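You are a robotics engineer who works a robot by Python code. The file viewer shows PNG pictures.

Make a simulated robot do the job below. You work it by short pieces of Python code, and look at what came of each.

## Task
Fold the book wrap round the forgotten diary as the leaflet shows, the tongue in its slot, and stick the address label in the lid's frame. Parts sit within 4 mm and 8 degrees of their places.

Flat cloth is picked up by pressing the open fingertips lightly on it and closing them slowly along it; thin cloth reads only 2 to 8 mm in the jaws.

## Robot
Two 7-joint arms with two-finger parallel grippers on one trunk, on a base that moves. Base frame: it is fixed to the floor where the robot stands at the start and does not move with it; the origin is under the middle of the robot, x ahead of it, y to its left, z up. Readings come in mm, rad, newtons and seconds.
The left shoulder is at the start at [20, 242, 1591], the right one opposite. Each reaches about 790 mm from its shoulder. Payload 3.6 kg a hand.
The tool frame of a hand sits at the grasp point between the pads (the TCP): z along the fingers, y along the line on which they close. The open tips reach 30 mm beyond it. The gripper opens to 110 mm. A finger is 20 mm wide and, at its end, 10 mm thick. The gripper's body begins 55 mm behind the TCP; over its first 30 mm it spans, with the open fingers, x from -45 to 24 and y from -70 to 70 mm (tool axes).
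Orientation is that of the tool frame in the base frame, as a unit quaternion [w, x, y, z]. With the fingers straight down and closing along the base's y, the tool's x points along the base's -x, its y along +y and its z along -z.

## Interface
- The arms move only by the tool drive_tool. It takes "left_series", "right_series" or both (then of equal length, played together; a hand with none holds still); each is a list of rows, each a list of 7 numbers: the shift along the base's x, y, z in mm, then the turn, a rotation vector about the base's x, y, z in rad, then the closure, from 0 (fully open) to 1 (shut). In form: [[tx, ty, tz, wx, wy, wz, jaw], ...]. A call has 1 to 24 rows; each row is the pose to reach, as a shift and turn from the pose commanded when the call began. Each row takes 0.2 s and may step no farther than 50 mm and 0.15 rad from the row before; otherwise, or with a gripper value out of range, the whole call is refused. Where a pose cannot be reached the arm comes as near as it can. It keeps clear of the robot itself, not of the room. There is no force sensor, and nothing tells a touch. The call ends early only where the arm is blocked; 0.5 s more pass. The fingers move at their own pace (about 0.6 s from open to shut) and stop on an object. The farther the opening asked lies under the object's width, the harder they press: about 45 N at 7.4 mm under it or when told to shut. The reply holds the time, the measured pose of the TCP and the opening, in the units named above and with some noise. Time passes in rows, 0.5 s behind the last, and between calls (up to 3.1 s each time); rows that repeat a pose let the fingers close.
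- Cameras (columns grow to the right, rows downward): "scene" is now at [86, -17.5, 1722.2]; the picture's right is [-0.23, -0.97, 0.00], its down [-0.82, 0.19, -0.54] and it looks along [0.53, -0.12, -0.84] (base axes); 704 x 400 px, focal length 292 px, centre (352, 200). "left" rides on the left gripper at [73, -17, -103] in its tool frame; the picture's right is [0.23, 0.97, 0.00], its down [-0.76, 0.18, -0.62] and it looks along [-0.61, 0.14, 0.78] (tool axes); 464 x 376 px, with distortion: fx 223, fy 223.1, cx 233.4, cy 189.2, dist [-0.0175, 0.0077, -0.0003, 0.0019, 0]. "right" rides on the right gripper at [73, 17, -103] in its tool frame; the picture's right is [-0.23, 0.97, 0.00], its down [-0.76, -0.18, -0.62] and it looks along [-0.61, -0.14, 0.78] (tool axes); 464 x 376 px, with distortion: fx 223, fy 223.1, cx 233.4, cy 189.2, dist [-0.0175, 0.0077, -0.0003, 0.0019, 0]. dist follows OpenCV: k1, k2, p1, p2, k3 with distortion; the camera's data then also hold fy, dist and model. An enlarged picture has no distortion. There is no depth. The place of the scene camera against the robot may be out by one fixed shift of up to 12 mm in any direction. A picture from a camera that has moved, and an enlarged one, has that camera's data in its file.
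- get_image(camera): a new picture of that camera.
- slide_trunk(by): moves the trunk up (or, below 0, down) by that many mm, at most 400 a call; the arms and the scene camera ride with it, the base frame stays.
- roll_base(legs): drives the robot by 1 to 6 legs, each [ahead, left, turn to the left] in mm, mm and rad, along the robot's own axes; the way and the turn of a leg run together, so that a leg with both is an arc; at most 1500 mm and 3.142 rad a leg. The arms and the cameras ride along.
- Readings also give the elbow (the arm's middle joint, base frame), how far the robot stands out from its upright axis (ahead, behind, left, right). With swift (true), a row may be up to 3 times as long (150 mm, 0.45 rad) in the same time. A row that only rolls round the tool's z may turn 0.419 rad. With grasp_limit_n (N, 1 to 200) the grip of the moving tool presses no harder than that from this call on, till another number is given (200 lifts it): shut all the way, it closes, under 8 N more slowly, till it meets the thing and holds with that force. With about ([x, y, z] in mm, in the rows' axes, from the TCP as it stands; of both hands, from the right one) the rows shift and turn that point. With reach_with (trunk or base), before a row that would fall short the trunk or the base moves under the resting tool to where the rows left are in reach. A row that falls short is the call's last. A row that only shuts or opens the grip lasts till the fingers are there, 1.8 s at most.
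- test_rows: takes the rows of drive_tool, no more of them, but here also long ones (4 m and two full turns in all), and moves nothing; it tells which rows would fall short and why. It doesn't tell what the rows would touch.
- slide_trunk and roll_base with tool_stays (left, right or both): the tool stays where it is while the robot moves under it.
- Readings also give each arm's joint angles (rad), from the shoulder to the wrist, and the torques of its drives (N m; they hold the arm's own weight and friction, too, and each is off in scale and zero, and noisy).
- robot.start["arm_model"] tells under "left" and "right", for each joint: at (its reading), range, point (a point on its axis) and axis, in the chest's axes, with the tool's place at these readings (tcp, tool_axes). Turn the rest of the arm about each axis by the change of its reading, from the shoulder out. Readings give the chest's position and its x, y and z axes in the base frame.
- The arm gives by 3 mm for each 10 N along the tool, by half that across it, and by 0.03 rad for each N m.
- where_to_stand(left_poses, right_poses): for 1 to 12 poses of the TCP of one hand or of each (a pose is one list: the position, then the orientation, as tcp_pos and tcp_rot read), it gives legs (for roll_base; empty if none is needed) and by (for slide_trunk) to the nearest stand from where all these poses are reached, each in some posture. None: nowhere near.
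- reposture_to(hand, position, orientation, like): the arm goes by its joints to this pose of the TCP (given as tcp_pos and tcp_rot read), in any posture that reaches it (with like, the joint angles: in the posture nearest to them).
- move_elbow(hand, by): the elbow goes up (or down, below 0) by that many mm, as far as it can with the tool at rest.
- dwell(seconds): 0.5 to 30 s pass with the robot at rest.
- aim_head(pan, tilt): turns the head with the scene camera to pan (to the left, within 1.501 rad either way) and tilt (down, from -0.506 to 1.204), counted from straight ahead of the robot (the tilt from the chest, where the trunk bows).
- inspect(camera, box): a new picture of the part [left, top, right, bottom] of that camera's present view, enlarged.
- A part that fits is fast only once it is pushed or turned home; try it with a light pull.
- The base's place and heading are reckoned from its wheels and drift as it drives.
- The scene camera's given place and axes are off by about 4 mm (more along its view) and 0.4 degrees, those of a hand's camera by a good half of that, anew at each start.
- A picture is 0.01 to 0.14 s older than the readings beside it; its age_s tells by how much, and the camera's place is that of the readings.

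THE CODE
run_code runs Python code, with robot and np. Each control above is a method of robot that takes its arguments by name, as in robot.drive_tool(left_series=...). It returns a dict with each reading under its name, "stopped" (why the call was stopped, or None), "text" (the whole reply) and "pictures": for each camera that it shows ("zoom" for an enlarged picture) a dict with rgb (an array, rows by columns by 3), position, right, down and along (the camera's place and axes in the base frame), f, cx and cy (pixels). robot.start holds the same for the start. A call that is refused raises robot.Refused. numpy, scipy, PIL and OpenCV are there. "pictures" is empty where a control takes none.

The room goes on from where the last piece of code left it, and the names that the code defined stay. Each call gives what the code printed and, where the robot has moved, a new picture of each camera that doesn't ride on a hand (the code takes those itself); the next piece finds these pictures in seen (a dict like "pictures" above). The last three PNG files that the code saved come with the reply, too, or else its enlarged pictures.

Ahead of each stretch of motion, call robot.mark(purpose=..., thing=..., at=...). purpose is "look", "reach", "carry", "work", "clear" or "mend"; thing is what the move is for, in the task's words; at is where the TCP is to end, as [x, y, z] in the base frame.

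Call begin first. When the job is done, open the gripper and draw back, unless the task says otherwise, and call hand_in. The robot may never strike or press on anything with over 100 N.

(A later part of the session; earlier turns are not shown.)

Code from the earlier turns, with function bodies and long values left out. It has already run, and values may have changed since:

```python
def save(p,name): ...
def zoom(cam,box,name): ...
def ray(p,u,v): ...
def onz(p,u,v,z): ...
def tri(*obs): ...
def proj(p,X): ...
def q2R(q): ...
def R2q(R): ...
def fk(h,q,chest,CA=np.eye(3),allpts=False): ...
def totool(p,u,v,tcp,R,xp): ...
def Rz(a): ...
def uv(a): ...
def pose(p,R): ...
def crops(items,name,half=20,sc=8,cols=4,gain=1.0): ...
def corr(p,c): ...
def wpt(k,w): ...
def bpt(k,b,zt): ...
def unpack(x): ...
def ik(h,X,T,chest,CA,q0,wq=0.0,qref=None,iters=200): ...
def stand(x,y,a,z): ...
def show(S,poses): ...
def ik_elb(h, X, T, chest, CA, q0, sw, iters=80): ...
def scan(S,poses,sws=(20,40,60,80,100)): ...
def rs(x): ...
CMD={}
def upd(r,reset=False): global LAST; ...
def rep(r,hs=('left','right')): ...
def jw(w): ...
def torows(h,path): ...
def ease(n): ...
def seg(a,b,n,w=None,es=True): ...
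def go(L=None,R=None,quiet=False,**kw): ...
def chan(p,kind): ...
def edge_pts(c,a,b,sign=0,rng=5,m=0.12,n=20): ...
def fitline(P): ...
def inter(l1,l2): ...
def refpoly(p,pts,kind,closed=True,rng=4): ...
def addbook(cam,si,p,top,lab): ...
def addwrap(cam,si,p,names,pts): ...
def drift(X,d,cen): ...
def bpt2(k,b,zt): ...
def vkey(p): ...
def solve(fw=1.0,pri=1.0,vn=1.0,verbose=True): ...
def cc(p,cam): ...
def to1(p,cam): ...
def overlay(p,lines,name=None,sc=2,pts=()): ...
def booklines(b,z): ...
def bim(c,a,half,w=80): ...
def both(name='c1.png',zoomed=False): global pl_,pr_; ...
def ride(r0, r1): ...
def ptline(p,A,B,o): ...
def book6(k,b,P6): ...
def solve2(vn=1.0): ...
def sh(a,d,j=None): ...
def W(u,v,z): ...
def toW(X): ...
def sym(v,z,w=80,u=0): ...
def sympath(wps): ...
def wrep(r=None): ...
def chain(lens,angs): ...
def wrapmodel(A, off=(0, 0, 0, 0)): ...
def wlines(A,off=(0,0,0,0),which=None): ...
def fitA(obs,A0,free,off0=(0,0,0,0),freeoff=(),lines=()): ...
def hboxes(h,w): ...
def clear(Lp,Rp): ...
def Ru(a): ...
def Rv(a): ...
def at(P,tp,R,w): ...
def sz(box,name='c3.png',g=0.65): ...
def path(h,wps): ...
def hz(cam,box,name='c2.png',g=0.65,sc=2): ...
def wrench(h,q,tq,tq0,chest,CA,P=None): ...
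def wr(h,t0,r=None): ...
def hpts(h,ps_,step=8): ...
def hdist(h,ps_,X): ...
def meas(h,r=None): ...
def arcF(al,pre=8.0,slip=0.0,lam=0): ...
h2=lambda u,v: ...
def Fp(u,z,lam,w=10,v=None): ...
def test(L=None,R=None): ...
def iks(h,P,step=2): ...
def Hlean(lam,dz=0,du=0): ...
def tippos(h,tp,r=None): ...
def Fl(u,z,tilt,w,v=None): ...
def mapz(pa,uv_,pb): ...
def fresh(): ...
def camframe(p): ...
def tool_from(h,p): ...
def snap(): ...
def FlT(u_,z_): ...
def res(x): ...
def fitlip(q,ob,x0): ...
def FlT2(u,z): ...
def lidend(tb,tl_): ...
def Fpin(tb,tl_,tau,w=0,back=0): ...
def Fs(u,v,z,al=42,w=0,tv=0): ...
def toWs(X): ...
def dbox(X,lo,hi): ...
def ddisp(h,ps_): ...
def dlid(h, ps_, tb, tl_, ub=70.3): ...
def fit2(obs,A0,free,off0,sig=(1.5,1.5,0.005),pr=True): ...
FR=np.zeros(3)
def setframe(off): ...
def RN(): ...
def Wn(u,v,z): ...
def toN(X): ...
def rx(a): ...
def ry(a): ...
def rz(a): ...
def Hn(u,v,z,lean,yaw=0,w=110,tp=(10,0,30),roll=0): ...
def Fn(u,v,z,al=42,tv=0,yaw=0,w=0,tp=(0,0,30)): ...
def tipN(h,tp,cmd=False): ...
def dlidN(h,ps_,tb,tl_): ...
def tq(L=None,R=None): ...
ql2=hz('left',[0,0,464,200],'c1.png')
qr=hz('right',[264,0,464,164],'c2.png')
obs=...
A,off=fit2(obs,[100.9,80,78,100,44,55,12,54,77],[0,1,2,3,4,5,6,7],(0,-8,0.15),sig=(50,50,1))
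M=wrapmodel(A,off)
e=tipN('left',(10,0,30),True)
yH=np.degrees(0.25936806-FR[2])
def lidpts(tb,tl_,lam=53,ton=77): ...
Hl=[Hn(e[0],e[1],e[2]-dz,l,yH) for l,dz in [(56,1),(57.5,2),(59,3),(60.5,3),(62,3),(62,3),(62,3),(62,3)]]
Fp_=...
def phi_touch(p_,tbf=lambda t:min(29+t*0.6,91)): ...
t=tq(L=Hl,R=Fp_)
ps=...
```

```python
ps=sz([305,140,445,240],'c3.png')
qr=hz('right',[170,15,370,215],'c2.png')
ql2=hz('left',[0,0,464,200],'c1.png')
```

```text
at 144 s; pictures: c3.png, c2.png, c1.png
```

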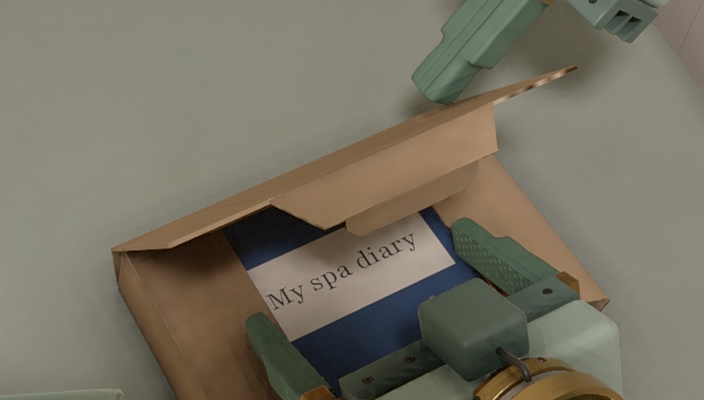

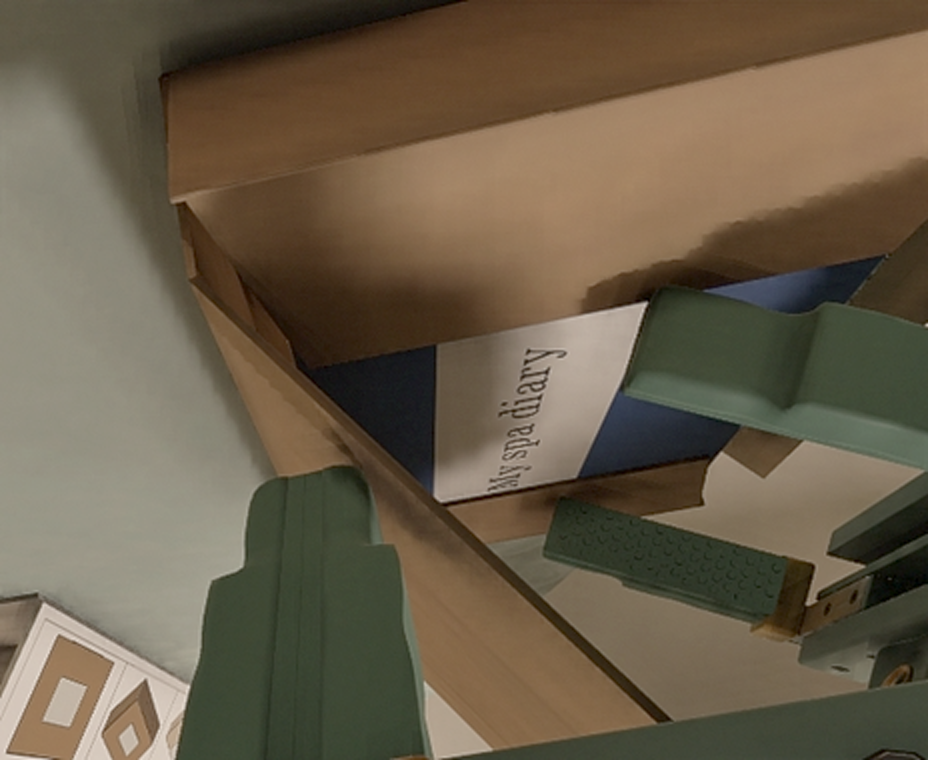

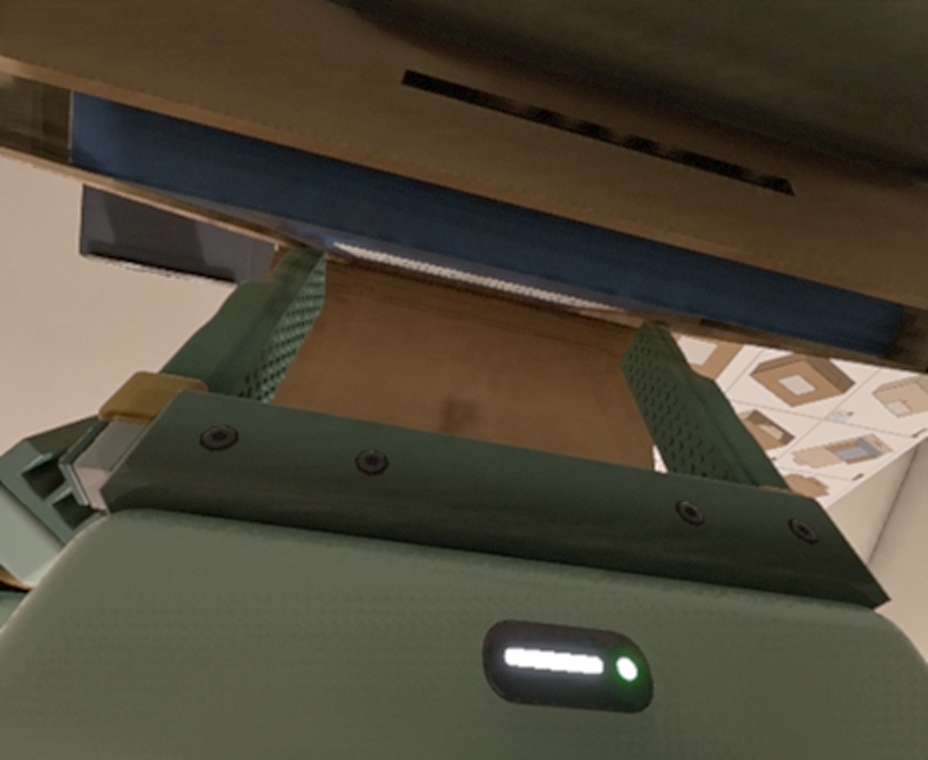

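```python
obs=[(ps,'lidFL',(168,247)),(ps,'lidFR',(576,67)),(ps,'backL',(111,250)),(ps,'lip0L',(272,203)),(ps,'lip0R',(493,103)),(ps,'lip1L',(324,229)),(ps,'lip1R',(497,150)),(ps,'ton2L',(362,237)),(ps,'ton2R',(468,187)),(ps,'sideRN',(609,299)),(ps,'baseFL',(118,288)),
(qr,'baseFR',h2(165,74)),(qr,'sideRF',h2(172,203)),(qr,'backR',h2(191,280)),(qr,'sideLN',h2(703,504)),(qr,'flapLN',h2(709,458)),(qr,'frontL',h2(766,477)),
(ql2,'slot0R',h2(406,70)),(ql2,'slot0L',h2(788,178)),(ql2,'slot1R',h2(401,85)),(ql2,'slot1L',h2(795,194))]
A,off=fit2(obs,[102.3,77,70,106,50,89,35,53,77],[0,2,4,5,6,7,8],(-10,-10,0.157),sig=(50,50,1))
setframe(off); print(FR)
M=wrapmodel(A,off); print({k:toN(M[k]).round(1).tolist() for k in ['lidFR','backR','ton2R','frontL']})
print(tipN('right',(10,10,30)),tipN('left',(10,60,30)),tipN('left',(10,-60,30)))
```

```text
[np.float64(101.5), 77, np.float64(72.5), 106, np.float64(52.8), np.float64(89.6), np.float64(35.4), np.float64(53.1), np.float64(71.6)] [-9.033 -9.917  0.16 ] 
 [ 1.5  0.3  1.6 -1.4 -1.1  1.5 -0.2 -1.2 -2.1  1.2  0.   0.4  1.4 -0.5 -0.9  0.2  0.4  0.3 -2.3  2.3 -0.2  3.8 -0.9 -2.6 -1.9 -0.7 -0.9 -0.3  1.1 -1.3  1.3
  0.4 -2.4  3.5  2.1 -1.9 -0.8 -1.2  2.3 -1.7 -1.8 -1.1  0.   0.   0. ]
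[ 625.42865118 -345.80363261    0.27041823]
{'lidFR': [-13.2, -99.6, 963.4], 'backR': [72.2, -100.1, 841.4], 'ton2R': [-39.4, -26.3, 952.7], 'frontL': [-95.6, 99.6, 831.8]}
[ 51.4 -89.4 873. ] [-10.4  56.4 836.8] [-11.  -63.6 837.3]
at 144 s; pictures: none, as the robot has not moved
```

```python
print(tipN('right',(10,10,30),True), tipN('left',(10,0,30),True))
yF=3+np.degrees(0.26702431-FR[2])
def Fl2(ph,s=37.6,v=-86,dz=0,al=42,yaw=yF,tb=90):
    f=np.radians(ph); a=np.radians(tb)
    c=np.array([71.9+40.8*np.cos(a)+s*np.cos(f)+np.sin(f), 800.6+40.8*np.sin(a)+s*np.sin(f)-np.cos(f)])
    return Fn(c[0],v,c[1]+dz-0.7,al,0,yaw,0,(10,10,30))
e=tipN('left',(10,0,30),True); yH=np.degrees(0.25936806-FR[2])
phs=[130,133.5,135,140,148,154,157,157]
Fw=[Fl2(p,37.6,v) for p,v in zip(phs,[-88.5,-88,-88,-87,-86,-85,-84,-84])]
Hw=[Hn(e[0],e[1],e[2]+1.5,62,yH),Hn(e[0],e[1],e[2]+3,62,yH,84),Hn(-17,-2.5,841,60.5,0,62),Hn(-38,-2,846,53,0,62),Hn(-64,-1,850,45,0,70),Hn(-92,0,850,37,0,90),Hn(-116,0,838,31,0,110),Hn(-104,0,823,30,0,110,(-10,0,30))]
for ph,h_ in zip(phs,Hw): print(ph,hdist('left',h_,lidpts(90,ph-90,53,74)).min().round(1),hdist('left',h_,lidpts(90,ph-86,53,74)).min().round(1), toN(h_[0]).round(0),(h_[0]-186*h_[1][:,2]).round(0))
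def wallpts(t):
    a=np.radians(t); o=np.array([(-71.9-s*np.cos(a)-np.sin(a),v,800.6+s*np.sin(a)-np.cos(a)) for s in np.linspace(0,39.2,14) for v in np.linspace(-99,99,67)])
    return o@RN().T+np.array([FR[0],FR[1],0])
print([hdist('left',h_,wallpts(50)).min().round(1) for h_ in Hw],[hdist('left',h_,wallpts(44)).min().round(1) for h_ in Hw])
print(tq(L=Hw,R=Fw)); clear(Hw,Fw)
```

```text
[ 51.  -88.9 872.3] [-11.8  -2.6 834.5]
130 20.8 9.8 [-34.  -2. 859.] [ 435. -399.  946.]
133.5 10.0 0.2 [-34.  -2. 860.] [ 435. -399.  948.]
135 6.5 1.2 [-38.  -2. 864.] [ 433. -402.  956.]
140 12.7 10.4 [-56.  -2. 872.] [ 429. -402.  984.]
148 7.9 3.0 [-78.  -1. 878.] [ 424. -403. 1010.]
154 15.4 7.1 [-102.   -0.  880.] [ 419. -403. 1029.]
157 34.5 28.3 [-123.   -0.  869.] [ 415. -404. 1028.]
157 40.6 42.6 [-128.    0.  844.] [ 413. -405. 1005.]
[np.float64(33.8), np.float64(35.3), np.float64(40.7), np.float64(47.5), np.float64(38.1), np.float64(20.9), np.float64(16.2), np.float64(8.8)] [np.float64(37.0), np.float64(38.5), np.float64(43.7), np.float64(51.6), np.float64(42.0), np.float64(24.5), np.float64(17.2), np.float64(4.8)]
every row is in reach
hand-hand [58, 59, 64, 77, 94, 108, 121, 129]
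at 144 s; pictures: scene
```

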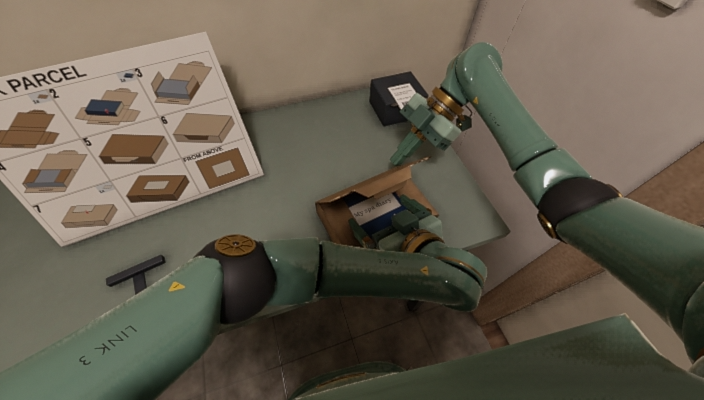

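```python
phs=[130,133,134,139,146,153,157]
Fw=[Fl2(p,37.6,v) for p,v in zip(phs,[-88.5,-88,-88,-87,-86,-85,-84])]
robot.mark(purpose='work',thing='lid of the book wrap',at=[float(x) for x in Fw[-1][0]])
r=go(L=Hw[:7],R=Fw)
ps=sz([305,140,455,260],'c3.png'); both('c1.png')
```

```text
t 145.7 stopped None base [199.4, -219.0, -0.001] chest [238.0, -221.7, 1224.3] out [600.0, 310.0, 310.0, 427.0]
  left [ 506.5 -379.8  868.4] dev [-0.5 -1.2 -0.5] rot dev [-0.001 -0.007 -0.   ] w 109.9 elb [460.2, -117.0, 1027.8] 
      q [0.929, -0.37, -1.681, 1.433, 1.283, -2.433, 2.915] tq [8.32, -8.17, 5.28, 3.37, -0.35, -0.39, -0.04]
  right [ 696.4 -426.3  885.8] dev [-1.2 -0.8  0.5] rot dev [ 0.003 -0.004  0.   ] w 0.0 elb [450.7, -582.1, 1003.2] 
      q [0.737, 0.412, -0.337, 1.241, 2.098, -2.267, -0.75] tq [11.63, 2.29, 2.34, 4.27, 0.69, 0.22, 0.07]
at 146 s; pictures: scene, c3.png, c1.png
```

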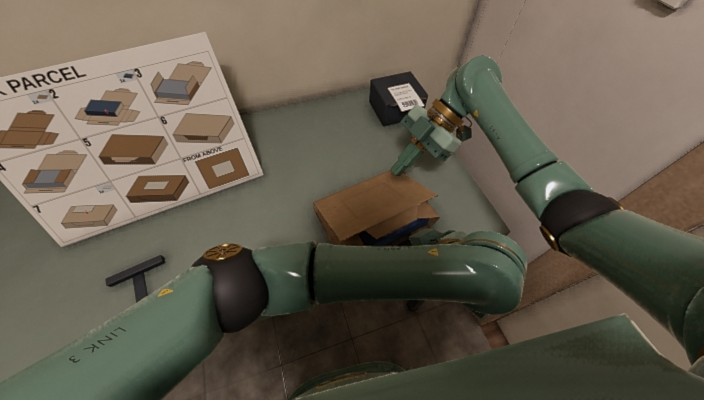

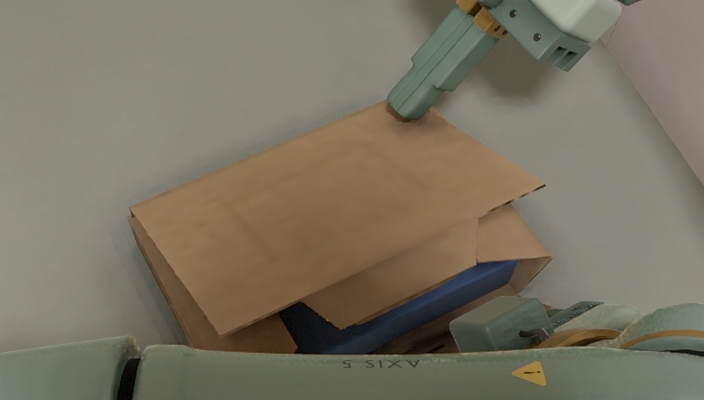

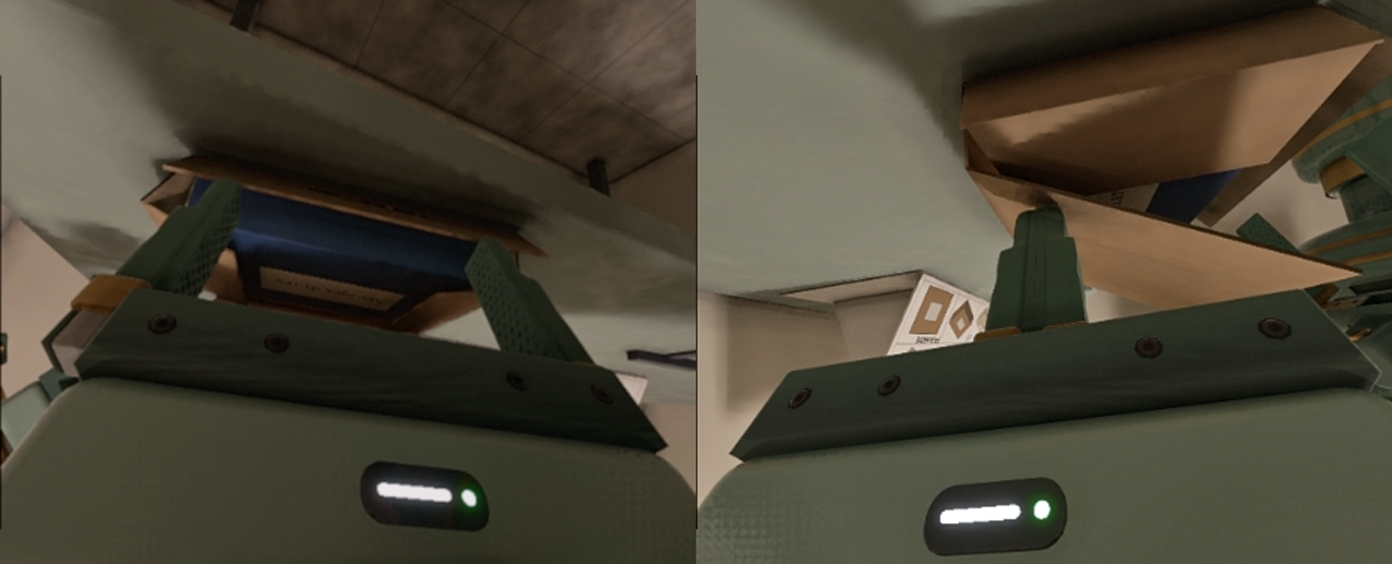

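```python
ps=sz([305,150,455,250],'c3.png')
qr=hz('right',[160,0,464,220],'c2.png')
ql2=hz('left',[80,80,380,240],'c1.png')
```

```text
at 146 s; pictures: c3.png, c2.png, c1.png
```

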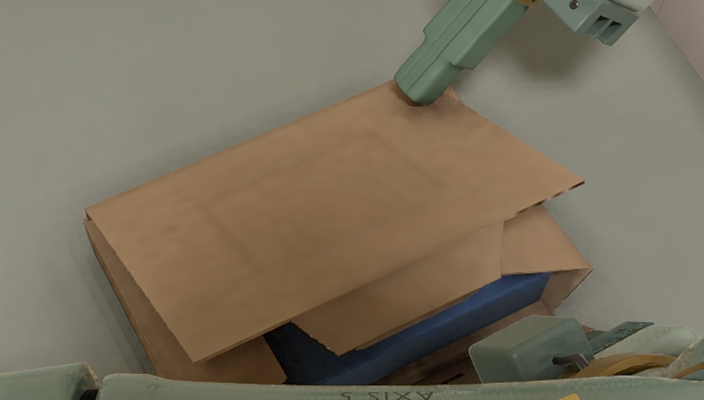

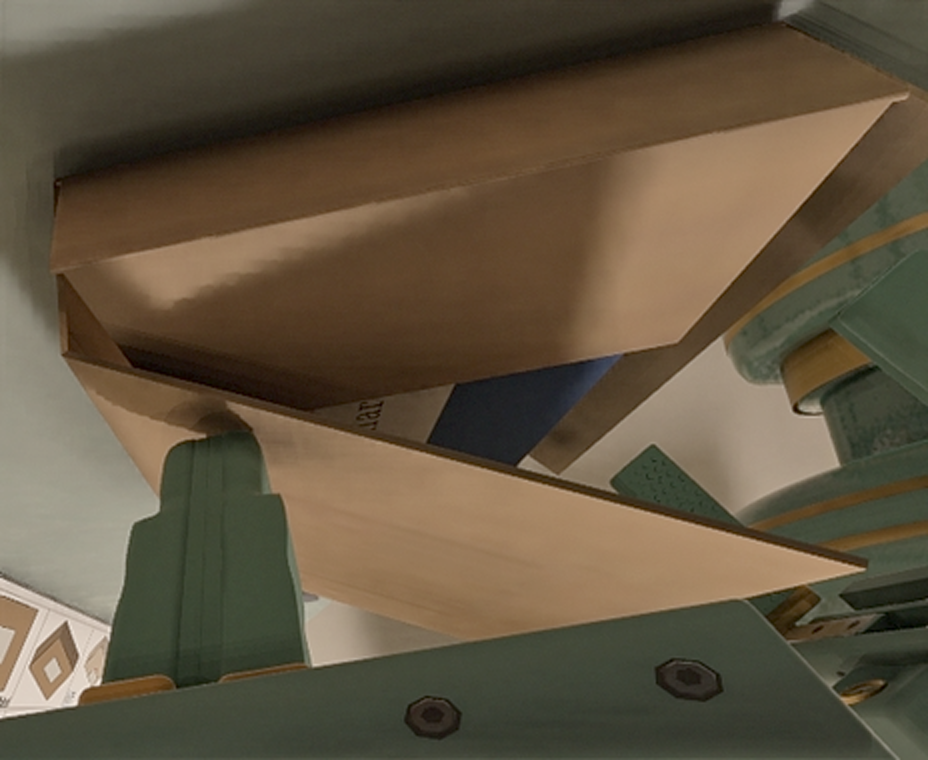

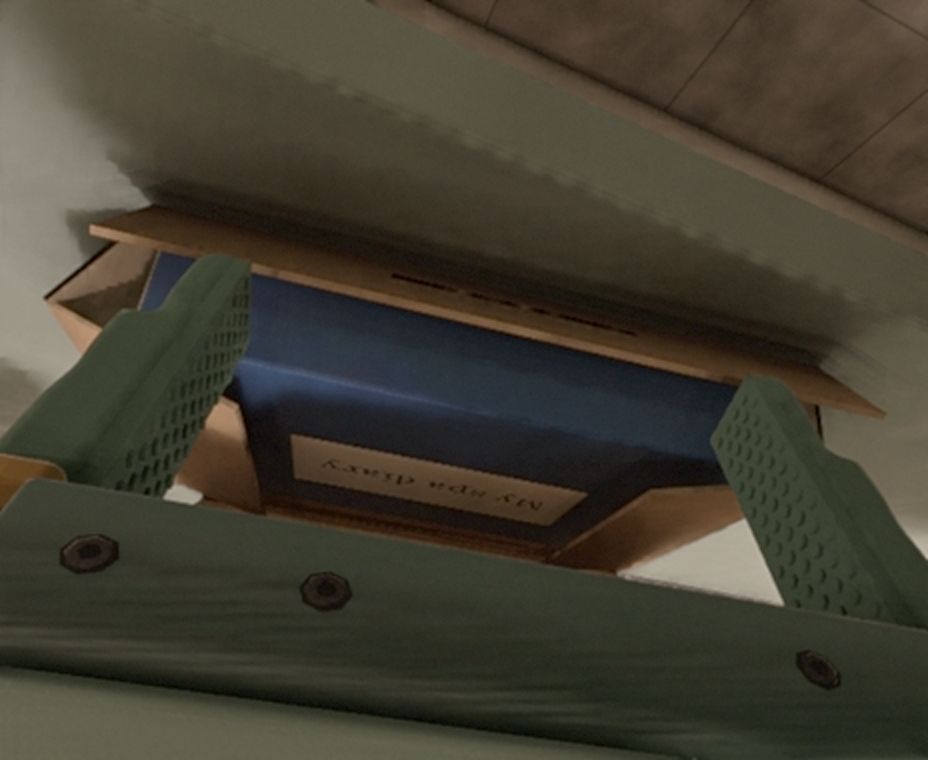

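```python
obs=[(ps,'lidFL',(194,361)),(ps,'lidFR',(583,183)),(ps,'backL',(86,209)),(ps,'lip0L',(291,320)),(ps,'lip0R',(503,221)),(ps,'lip1L',(337,355)),(ps,'lip1R',(501,275)),(ps,'sideRN',(592,268)),(ps,'sideLF',(85,222)),
(qr,'baseFR',h2(57,182)),(qr,'sideRF',h2(53,270)),(qr,'backR',h2(64,355)),(qr,'sideRN',h2(908,96)),(qr,'flapRN',h2(678,343)),(qr,'frontL',h2(560,473)),(qr,'lidFR',h2(867,565)),(qr,'baseNR',h2(784,23)),
(ql2,'frontR',h2(90,229)),(ql2,'frontL',h2(887,414)),(ql2,'baseNR',h2(156,206)),(ql2,'baseNL',h2(812,367)),(ql2,'sideRN',h2(46,298)),(ql2,'flapRN',h2(237,404)),(ql2,'flapLN',h2(650,489)),(ql2,'flapLF',h2(550,556)),(ql2,'flapRF',h2(263,513))]
A,off=fit2(obs,[95,77,65,100,50,89,67,53,74],[0,1,2,3,4,5,6,7],(-10,-10,0.157),sig=(50,50,1))
setframe(off); print(FR)
M=wrapmodel(A,off); print({k:toN(M[k]).round(1).tolist() for k in ['lidFR','backR','ton2R','frontL','flapRN','flapLN']})
print(tipN('right',(10,10,30)),tipN('left',(-10,60,30)),tipN('left',(-10,-60,30)))
```

```text
[np.float64(84.7), np.float64(85.0), np.float64(64.4), np.float64(99.9), np.float64(48.6), np.float64(83.2), np.float64(70.2), np.float64(52.8), 74] [-13.143  -8.029   0.135] 
 [ 0.6  2.8  3.3  0.  -1.  -0.9  1.  -1.2 -0.6  0.7  0.   0.1  0.4  2.   1.4  5.2 -1.5  0.1  2.5 -1.7  0.4  0.7 -1.8  1.9 -4.2  1.7 -2.  -0.5 -2.6  2.7 -2.1
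  2.8 -5.2  2.  -3.8 -2.6 -1.8  0.5 -4.4 -3.8  0.9 -1.6 -3.3 -4.5 -3.  -1.2  2.5 -2.  -6.1  2.8 -1.   0.7 -0.1  0.  -0. ]
[ 621.13649679 -344.37836107    0.2449214 ]
{'lidFR': [-56.4, -99.6, 907.8], 'backR': [76.7, -100.1, 841.1], 'ton2R': [-74.0, -26.3, 886.1], 'frontL': [-97.8, 99.6, 830.0], 'flapRN': [-57.9, -68.4, 847.2], 'flapLN': [-57.9, 54.8, 846.1]}
[ 42.4 -85.8 856.8] [-97.2  54.  847.8] [-94.2 -66.  848.2]
at 146 s; pictures: none, as the robot has not moved
```

```python
TF=(-10,0,30); TC=(10,10,30)
print(tipN('left',TF,True),tipN('right',TC,True))
Hp=[Hn(u,v,z,l,y,110,TF) for u,v,z,l,y in [(-104,-3,838,30,0.6),(-105,0,824,30,0),(-97,0,823.5,31,0),(-90,0,826,32.5,0),(-83,0,828,34,0),(-77,0,829,35,0),(-73.5,0,829,35,0)]]
f0=tipN('right',TC,True); yF=3+np.degrees(0.26702431-FR[2])
Fq=[Fn(u,v,z,42,0,y,0,TC) for u,v,z,y in [(*f0,yF),(*f0,yF),(40,-85,856,3),(35,-84,856.5,1),(28,-83,857.5,-1),(20,-82,859,-3),(12,-81,860,-5)]]
Fc=[Fn(u,v,z,42,0,y,0,TC) for u,v,z,y in [(0,-80,860,-7),(-14,-80,859,-10),(-27,-80,856,-13),(-37,-80,851,-15),(-42,-80,845,-15),(-43,-80,841,-15)]]
print(tq(L=Hp+[Hp[-1]]*6,R=Fq+Fc)); clear(Hp+[Hp[-1]]*6,Fq+Fc)
for ph in (155,160,165,170,175,180): print(ph,hdist('left',Hp[-1],lidpts(90,ph-90,53,74)).min().round(1),end='; ')
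print([hdist('left',h_,wallpts(48.6)).min().round(1) for h_ in Hp[:3]])
print(toN(Fc[-1][0]+Fc[-1][1]@np.array([73,17,-103])))
```

```text
[-95.   -4.9 848.3] [ 43.6 -85.4 856.3]
every row is in reach
hand-hand [131, 137, 127, 116, 104, 92, 81, 70, 57, 45, 34, 30, 28]
155 26.6; 160 21.8; 165 14.9; 170 10.5; 175 7.0; 180 3.3; [np.float64(9.9), np.float64(8.2), np.float64(1.7)]
[ -84.91234096 -209.3730628   897.68303359]
at 146 s; pictures: scene
```

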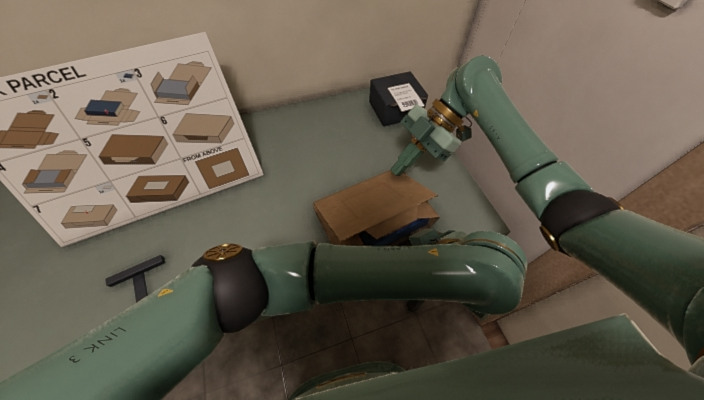

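```python
robot.mark(purpose='work',thing='front wall of the book wrap',at=[float(x) for x in Hp[-1][0]])
r=go(L=Hp,R=Fq)
print(tipN('right',TC),tipN('left',(-10,60,30)),tipN('left',(-10,-60,30)))
ps=sz([305,150,455,250],'c3.png')
qr=hz('right',[120,0,464,220],'c2.png')
ql2=hz('left',[40,40,420,240],'c1.png')
```

```text
t 147.5 stopped None base [199.3, -219.0, -0.001] chest [237.8, -221.5, 1224.5] out [547.0, 310.0, 309.0, 450.0]
  left [ 523.7 -369.5  848. ] dev [-1.5 -1.1  0.2] rot dev [-0.     0.004 -0.012] w 109.9 elb [451.5, -107.3, 1012.0] 
      q [0.869, -0.325, -1.676, 1.414, 1.077, -2.339, 2.763] tq [10.79, -5.84, 5.16, 2.11, -1.33, -0.99, 0.19]
  right [ 663.7 -429.3  888.9] dev [-0.6  1.7 -0.1] rot dev [ 0.004  0.004 -0.   ] w 0.0 elb [403.7, -602.5, 980.9] 
      q [0.555, 0.485, -0.267, 1.511, 2.049, -2.131, -0.621] tq [10.76, 5.25, 3.26, 4.3, 0.51, 0.0, 0.07]
[ 11.8 -79.1 860. ] [-74.6  59.  829.1] [-76. -61. 829.]
at 147 s; pictures: scene, c3.png, c2.png, c1.png
```

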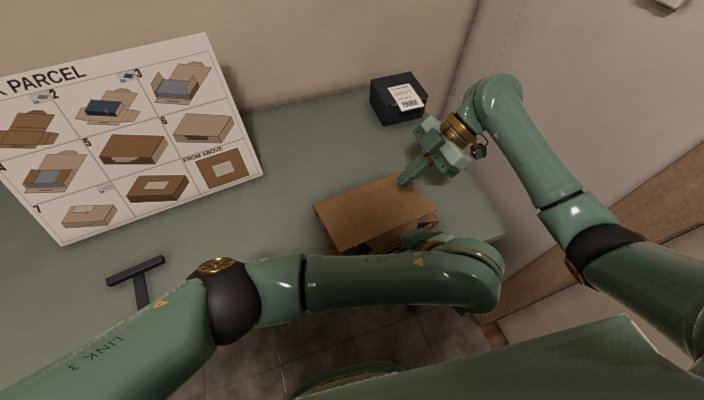

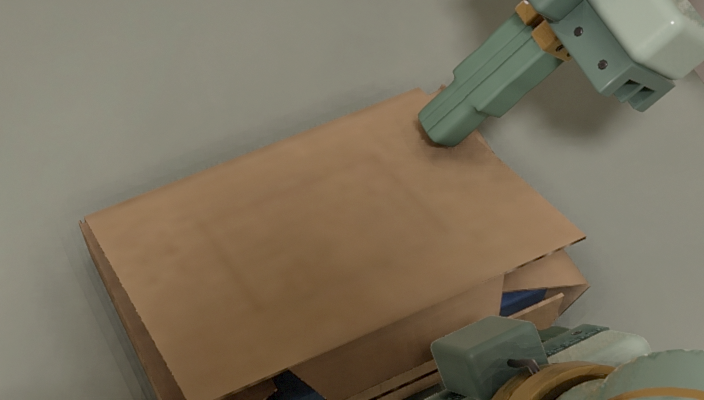

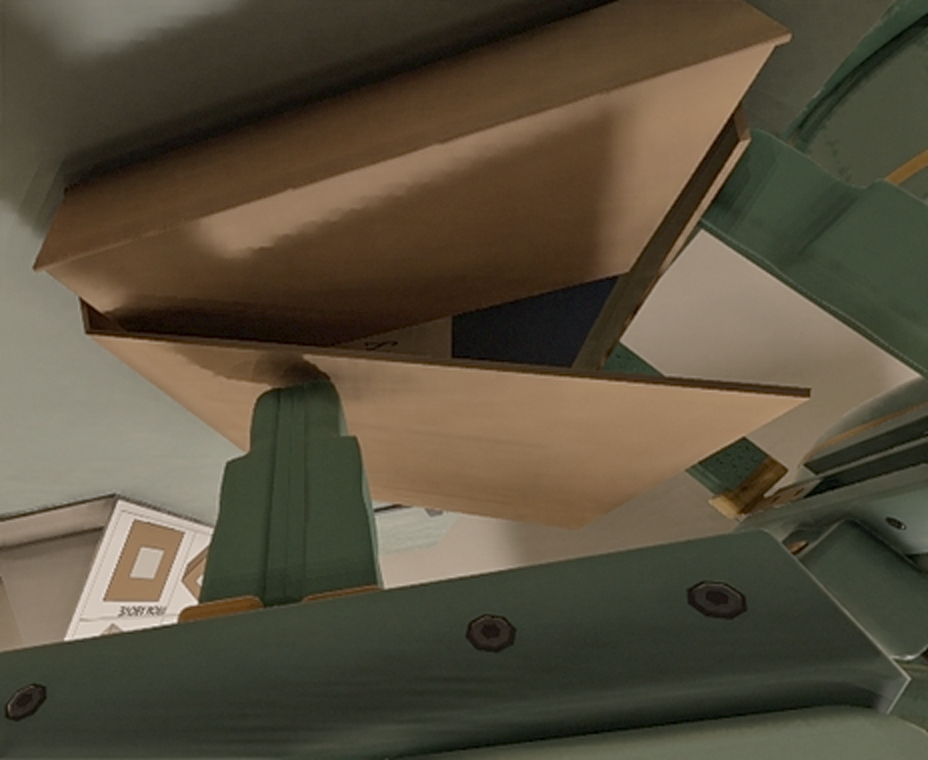

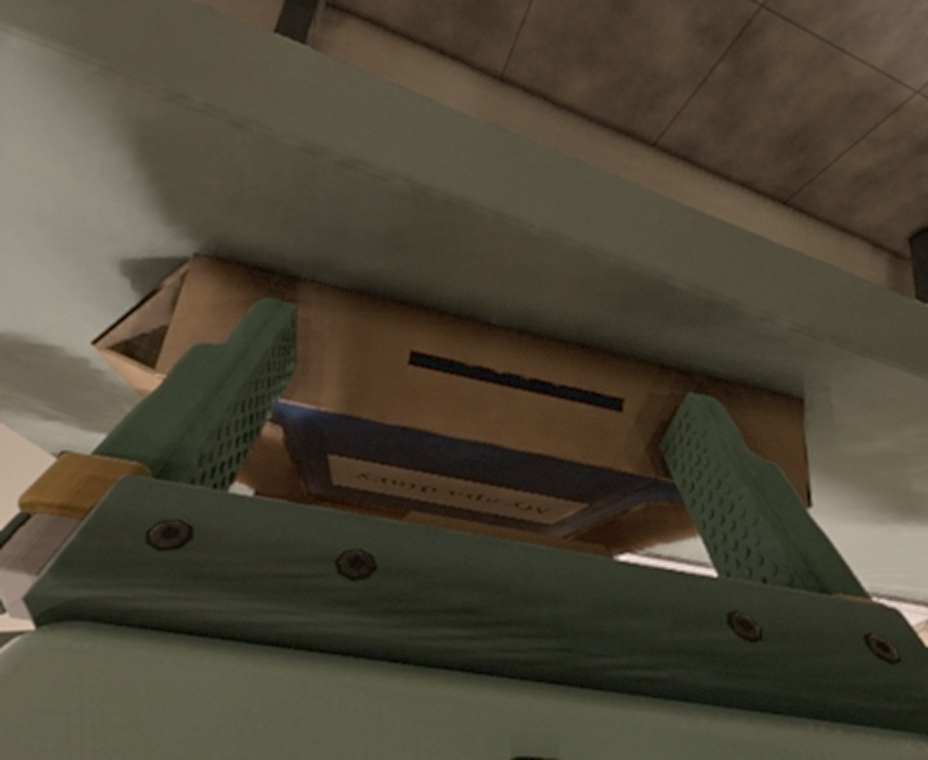

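```python
obs=[(ps,'lidFR',(585,238)),(ps,'backL',(84,219)),(ps,'backR',(419,88)),(ps,'lip0L',(285,370)),(ps,'lip0R',(504,274)),(ps,'lip1R',(500,318)),(ps,'sideRN',(589,285)),(ps,'sideLF',(80,225)),(ps,'frontR',(562,295)),
(qr,'baseFR',h2(66,189)),(qr,'sideRF',h2(34,269)),(qr,'backR',h2(86,333)),(qr,'sideRN',h2(790,39)),(qr,'flapRN',h2(626,272)),(qr,'frontR',h2(745,142)),(qr,'lidFR',h2(809,393)),(qr,'lidFL',h2(580,529)),
(ql2,'baseNR',h2(195,255)),(ql2,'baseNL',h2(804,399)),(ql2,'sideRN',h2(93,343)),(ql2,'frontR',h2(156,370)),(ql2,'frontL',h2(809,506)),(ql2,'slot0R',h2(411,352)),(ql2,'slot0L',h2(623,398)),(ql2,'slot1R',h2(409,364)),(ql2,'slot1L',h2(622,411)),(ql2,'ton2R',h2(408,510))]
A,off=fit2(obs,[85,85,64,100,88,89,73,53,74],[0,2,3,4,5,6,7],(-13,-8,0.135),sig=(50,50,1))
setframe(off); print(FR)
M=wrapmodel(A,off); print({k:toN(M[k]).round(1).tolist() for k in ['lidFR','backR','lip1R','ton2R','frontL','slot0L','slot1L']})
print(tipN('right',TC),tipN('left',(-10,60,30)),tipN('left',(-10,-60,30)))
for ph in (165,168,170,172,175,178,180):
    A2=list(A); A2[6]=ph-A[5]; M=wrapmodel(A2,off); print(ph,toN(M['lidFR']).round(1),toN(M['ton2R']).round(1),toN(M['lip1R']).round(1))
```

```text
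[np.float64(86.4), 85, np.float64(63.5), np.float64(104.5), np.float64(90.3), np.float64(90.5), np.float64(70.0), np.float64(53.2), 74] [-16.06   -3.005   0.109] 
 [ 1.4 -1.5 -1.4 -1.6 -0.  -1.7  5.4 -2.6 -2.2 -0.1 -3.3 10.8 -0.6  1.8 -0.8 -2.   1.4 -1.1  1.2 -0.1  0.7  1.3 -0.9  2.5 -3.5 -0.9  0.6 -0.2  0.3  1.4 -0.2
  2.7 -1.   0.8 -1.7 -2.   0.  -1.2 -1.5 -2.  -2.7  1.8 -0.6  0.4 -0.6 -1.1  0.  -0.2 -0.8 -0.8  0.1 -0.6  0.7  1.7 -0.1  0.1 -0. ]
[ 617.6854948  -339.70535643    0.2187845 ]
{'lidFR': [-68.8, -99.6, 891.1], 'backR': [71.5, -100.1, 841.4], 'lip1R': [-87.1, -42.0, 878.9], 'ton2R': [-83.4, -26.3, 867.3], 'frontL': [-71.7, 99.6, 839.8], 'slot0L': [-71.8, 34.1, 816.1], 'slot1L': [-71.8, 34.1, 820.3]}
[ 16.2 -84.1 860. ] [-73.8  51.7 829.1] [-72.  -68.3 829. ]
165 [-72.3 -99.6 879.9] [-85.  -26.3 855. ] [-89.6 -42.  866.3]
168 [-74.1 -99.6 872.4] [-85.5 -26.3 846.8] [-90.7 -42.  857.9]
170 [-75.1 -99.6 867.3] [-85.6 -26.3 841.3] [-91.1 -42.  852.2]
172 [-75.9 -99.6 862.1] [-85.5 -26.3 835.9] [-91.4 -42.  846.5]
175 [-76.8 -99.6 854.4] [-85.  -26.3 827.7] [-91.5 -42.  838. ]
178 [-77.3 -99.6 846.6] [-84.  -26.3 819.5] [-91.1 -42.  829.4]
180 [-77.4 -99.6 841.4] [-83.2 -26.3 814.1] [-90.5 -42.  823.8]
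at 147 s; pictures: none, as the robot has not moved
```

```python
TR=(-10,-60,30)
e=tipN('left',TR,True); f0=tipN('right',TC,True); y0=np.degrees(0.2449214-FR[2]); print(e,f0,y0)
Hy=[Hn(e[0],e[1],e[2],35,y,110,TR) for y in (3.5,6.5,9,10,10,10)]
Fc=[Fn(u,v,z,42,0,y,0,TC) for u,v,z,y in [(10,-83.5,859,-4),(1,-83,857,-4.5),(-7,-82,854,-5),(-13,-81,849,-5),(-15,-81,843,-5),(-15,-81,836,-5)]]
t=tq(L=Hy,R=Fc); print(t); clear(Hy,Fc); iks('left',Hy)
for ph,h_ in zip((164,168,171,175,180,180),Hy): print(ph,hdist('left',h_,lidpts(90,ph-90,53,74)).min().round(1),end='; ')
```

```text
[-69.6 -67.2 829. ] [ 16.5 -86.  860. ] 1.4975338212225193
left hand would fall short: row 3, 4, 5, 6 (row 3: the arm would meet the robot's body; short by 3.0 mm and 0.035 rad; no clear posture reaches the last pose from here; it does with the base -71.0 mm ahead and -71.0 to the left; i
hand-hand [73, 64, 54, 46, 42, 39]
0 [ 0.85 -0.34 -1.66  1.38  1.08 -2.37  2.8 ] 0.0 elb [ 446. -112. 1011.] wr [ 419. -400. 1003.]
2 [ 0.79 -0.38 -1.61  1.31  1.07 -2.44  2.88] 6.3 elb [ 431. -123. 1005.] wr [ 419. -412. 1001.]
4 [ 0.76 -0.38 -1.58  1.29  1.03 -2.46  2.87] 12.8 elb [ 424. -123.  999.] wr [ 421. -412.  998.]
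5 [ 0.75 -0.38 -1.58  1.29  1.03 -2.46  2.87] 12.8 elb [ 423. -123.  999.] wr [ 421. -412.  998.]
164 12.5; 168 9.5; 171 9.2; 175 5.0; 180 0.6; 180 0.6;
at 147 s; pictures: scene
```

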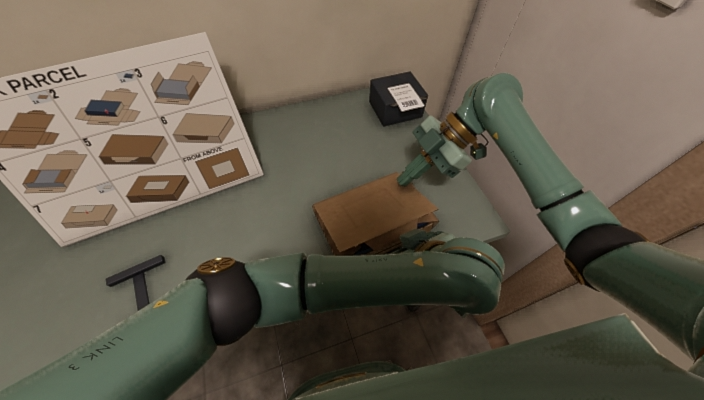

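```python
e=tipN('left',TF,True); print(e)
Hs=[Hn(e[0]-1.5,e[1]+4,e[2],35,1.0,110,TF),Hn(e[0]-2,e[1]+8,e[2]-0.5,35.5,0.4,110,TF),Hn(e[0]-1,e[1]+10.5,e[2]-1,36,0,110,TF)]
print(tq(L=Hs))
robot.mark(purpose='work',thing='front wall of the book wrap',at=[float(x) for x in Hs[-1][0]])
r=go(L=Hs)
print(tipN('right',TC),tipN('left',(-10,60,30)),tipN('left',(-10,-60,30)))
ql2=hz('left',[40,40,420,240],'c1.png')
qr=hz('right',[120,0,464,220],'c2.png')
```

```text
[-71.1  -7.2 829. ]
every row is in reach
t 148.4 stopped None base [199.4, -219.0, -0.001] chest [237.8, -221.4, 1224.2] out [548.0, 310.0, 308.0, 450.0]
  left [ 520.3 -357.6  846.4] dev [-1.2  0.1  0. ] rot dev [ 0.001  0.001 -0.002] w 109.9 elb [438.4, -90.5, 991.9] 
      q [0.782, -0.279, -1.625, 1.473, 0.977, -2.395, 2.717] tq [8.89, -7.52, 4.55, 3.41, -1.13, -0.99, 0.05]
[ 16.4 -84.1 860.1] [-73.1  63.6 828.1] [-73.3 -56.4 827.9]
at 148 s; pictures: scene, c1.png, c2.png
```

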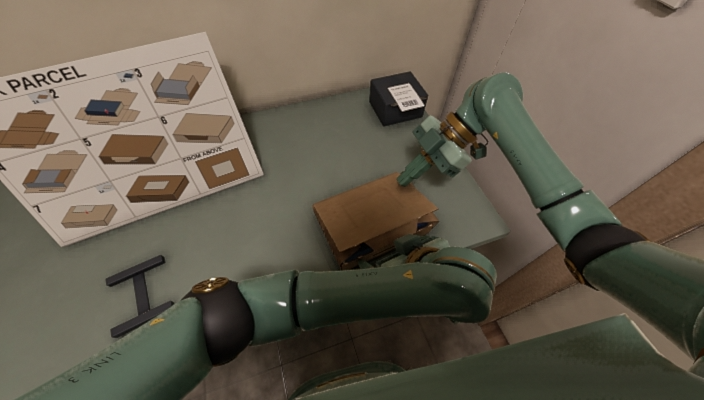

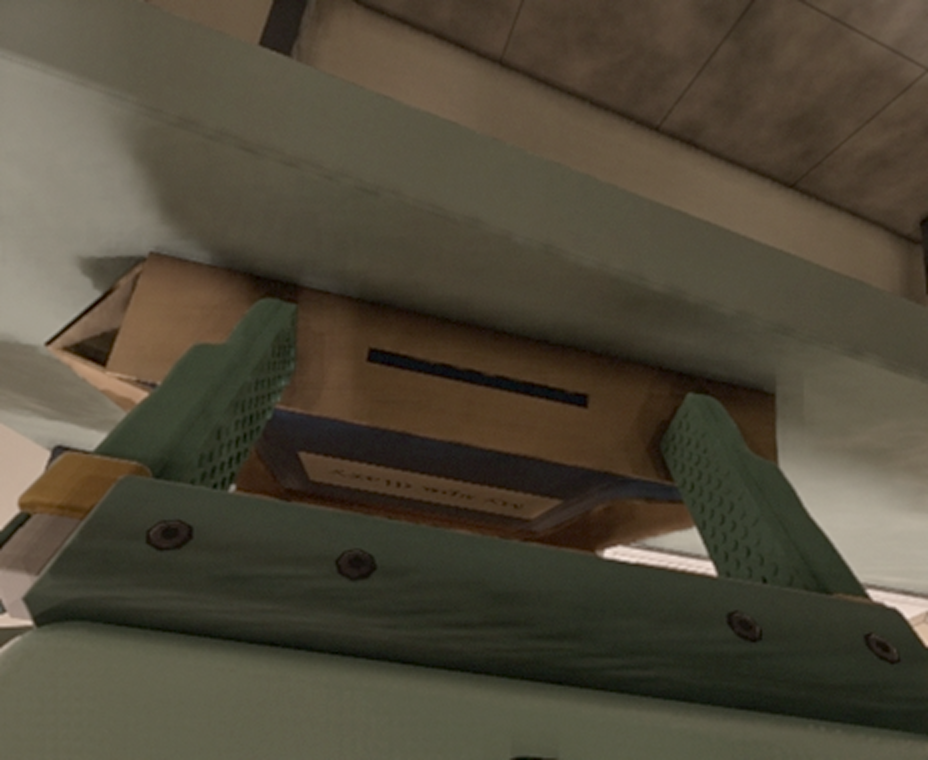

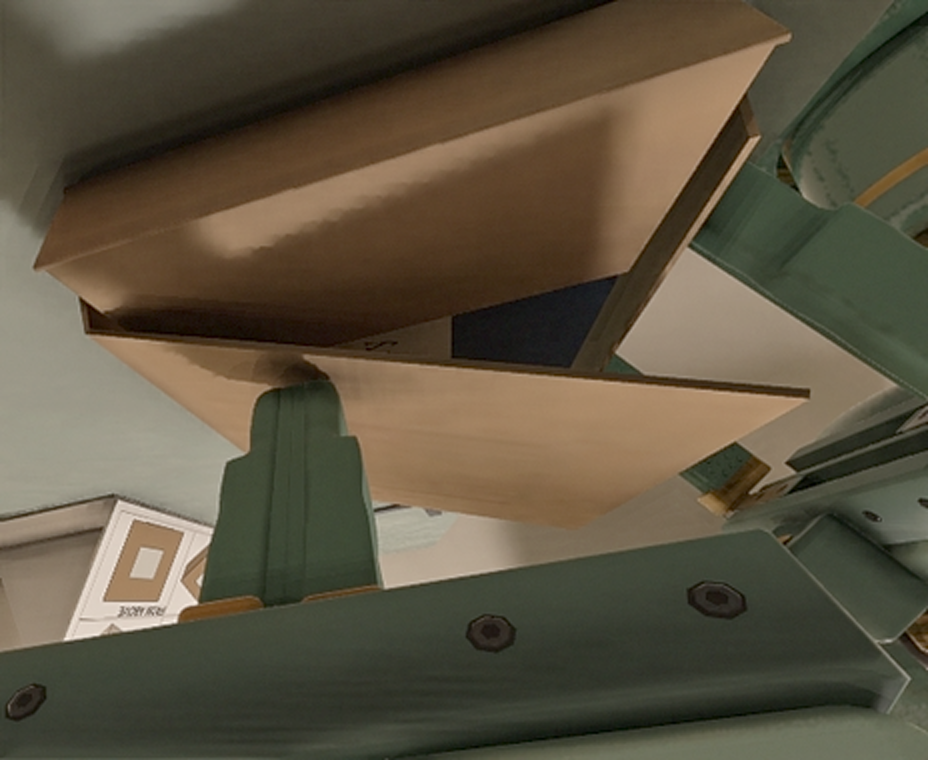

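```python
print(tq(R=Fc)); clear([CMD['left']],Fc)
robot.mark(purpose='work',thing='lid of the book wrap',at=[float(x) for x in Fc[-1][0]])
r=go(R=Fc)
print(tipN('right',TC),tipN('left',(-10,60,30)),tipN('left',(-10,-60,30)))
ql2=hz('left',[40,40,420,240],'c1.png')
qr=hz('right',[120,0,464,220],'c2.png')
ps=sz([305,150,455,250],'c3.png')
```

```text
every row is in reach
hand-hand [84, 76, 68, 61, 58, 55]
t 150.1 stopped None base [199.4, -219.0, -0.001] chest [238.6, -221.1, 1223.5] out [512.0, 310.0, 308.0, 453.0]
  right [ 634.6 -432.6  869.7] dev [2.4 0.7 4.7] rot dev [ 0.009 -0.012 -0.001] w 0.0 elb [365.8, -604.0, 963.3] 
      q [0.414, 0.492, -0.201, 1.627, 1.993, -2.084, -0.644] tq [2.02, 5.56, 0.24, 1.48, -0.97, -1.42, 0.07]
[-12.1 -80.7 840.7] [-73.2  63.8 828.2] [-73.8 -56.2 828. ]
at 150 s; pictures: scene, c1.png, c2.png, c3.png
```

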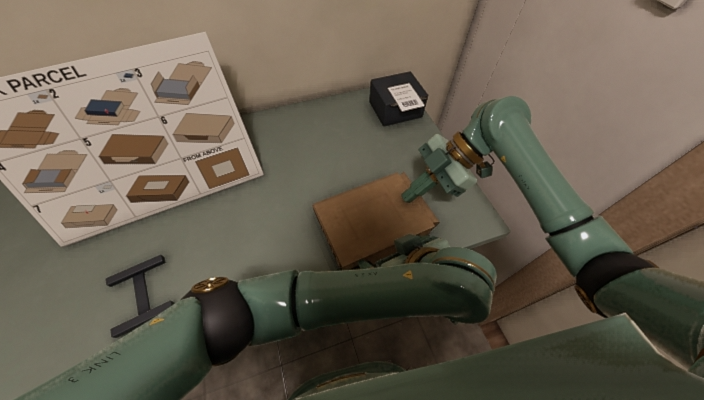

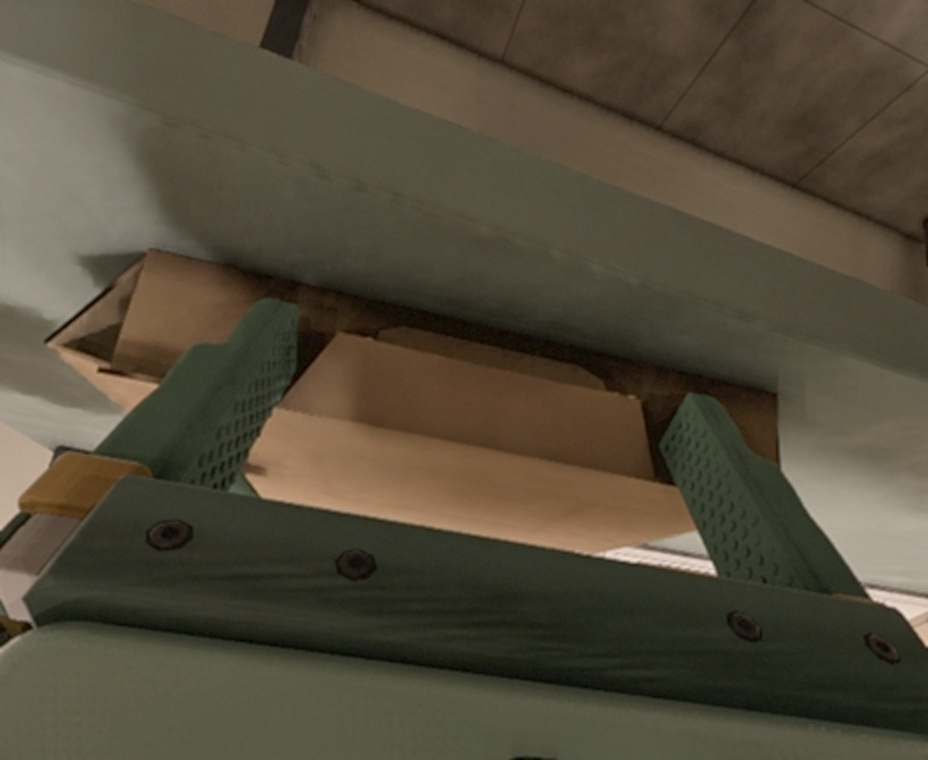

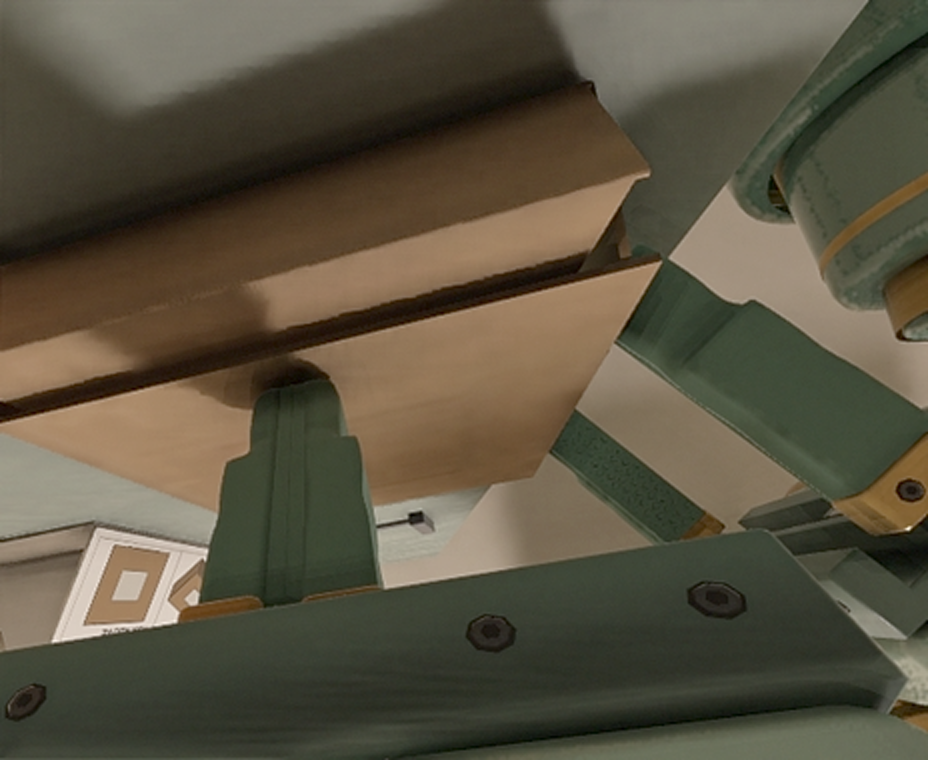

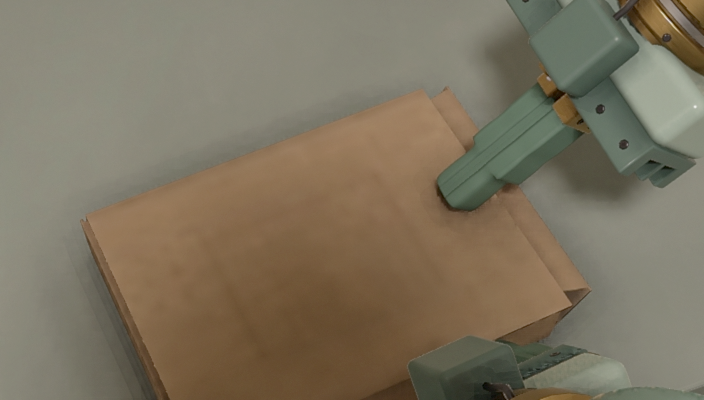

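```python
ql3=hz('left',[130,110,330,220],'c1.png')
qr3=hz('right',[310,10,400,110],'c2.png')
```

```text
at 150 s; pictures: c1.png, c2.png
```

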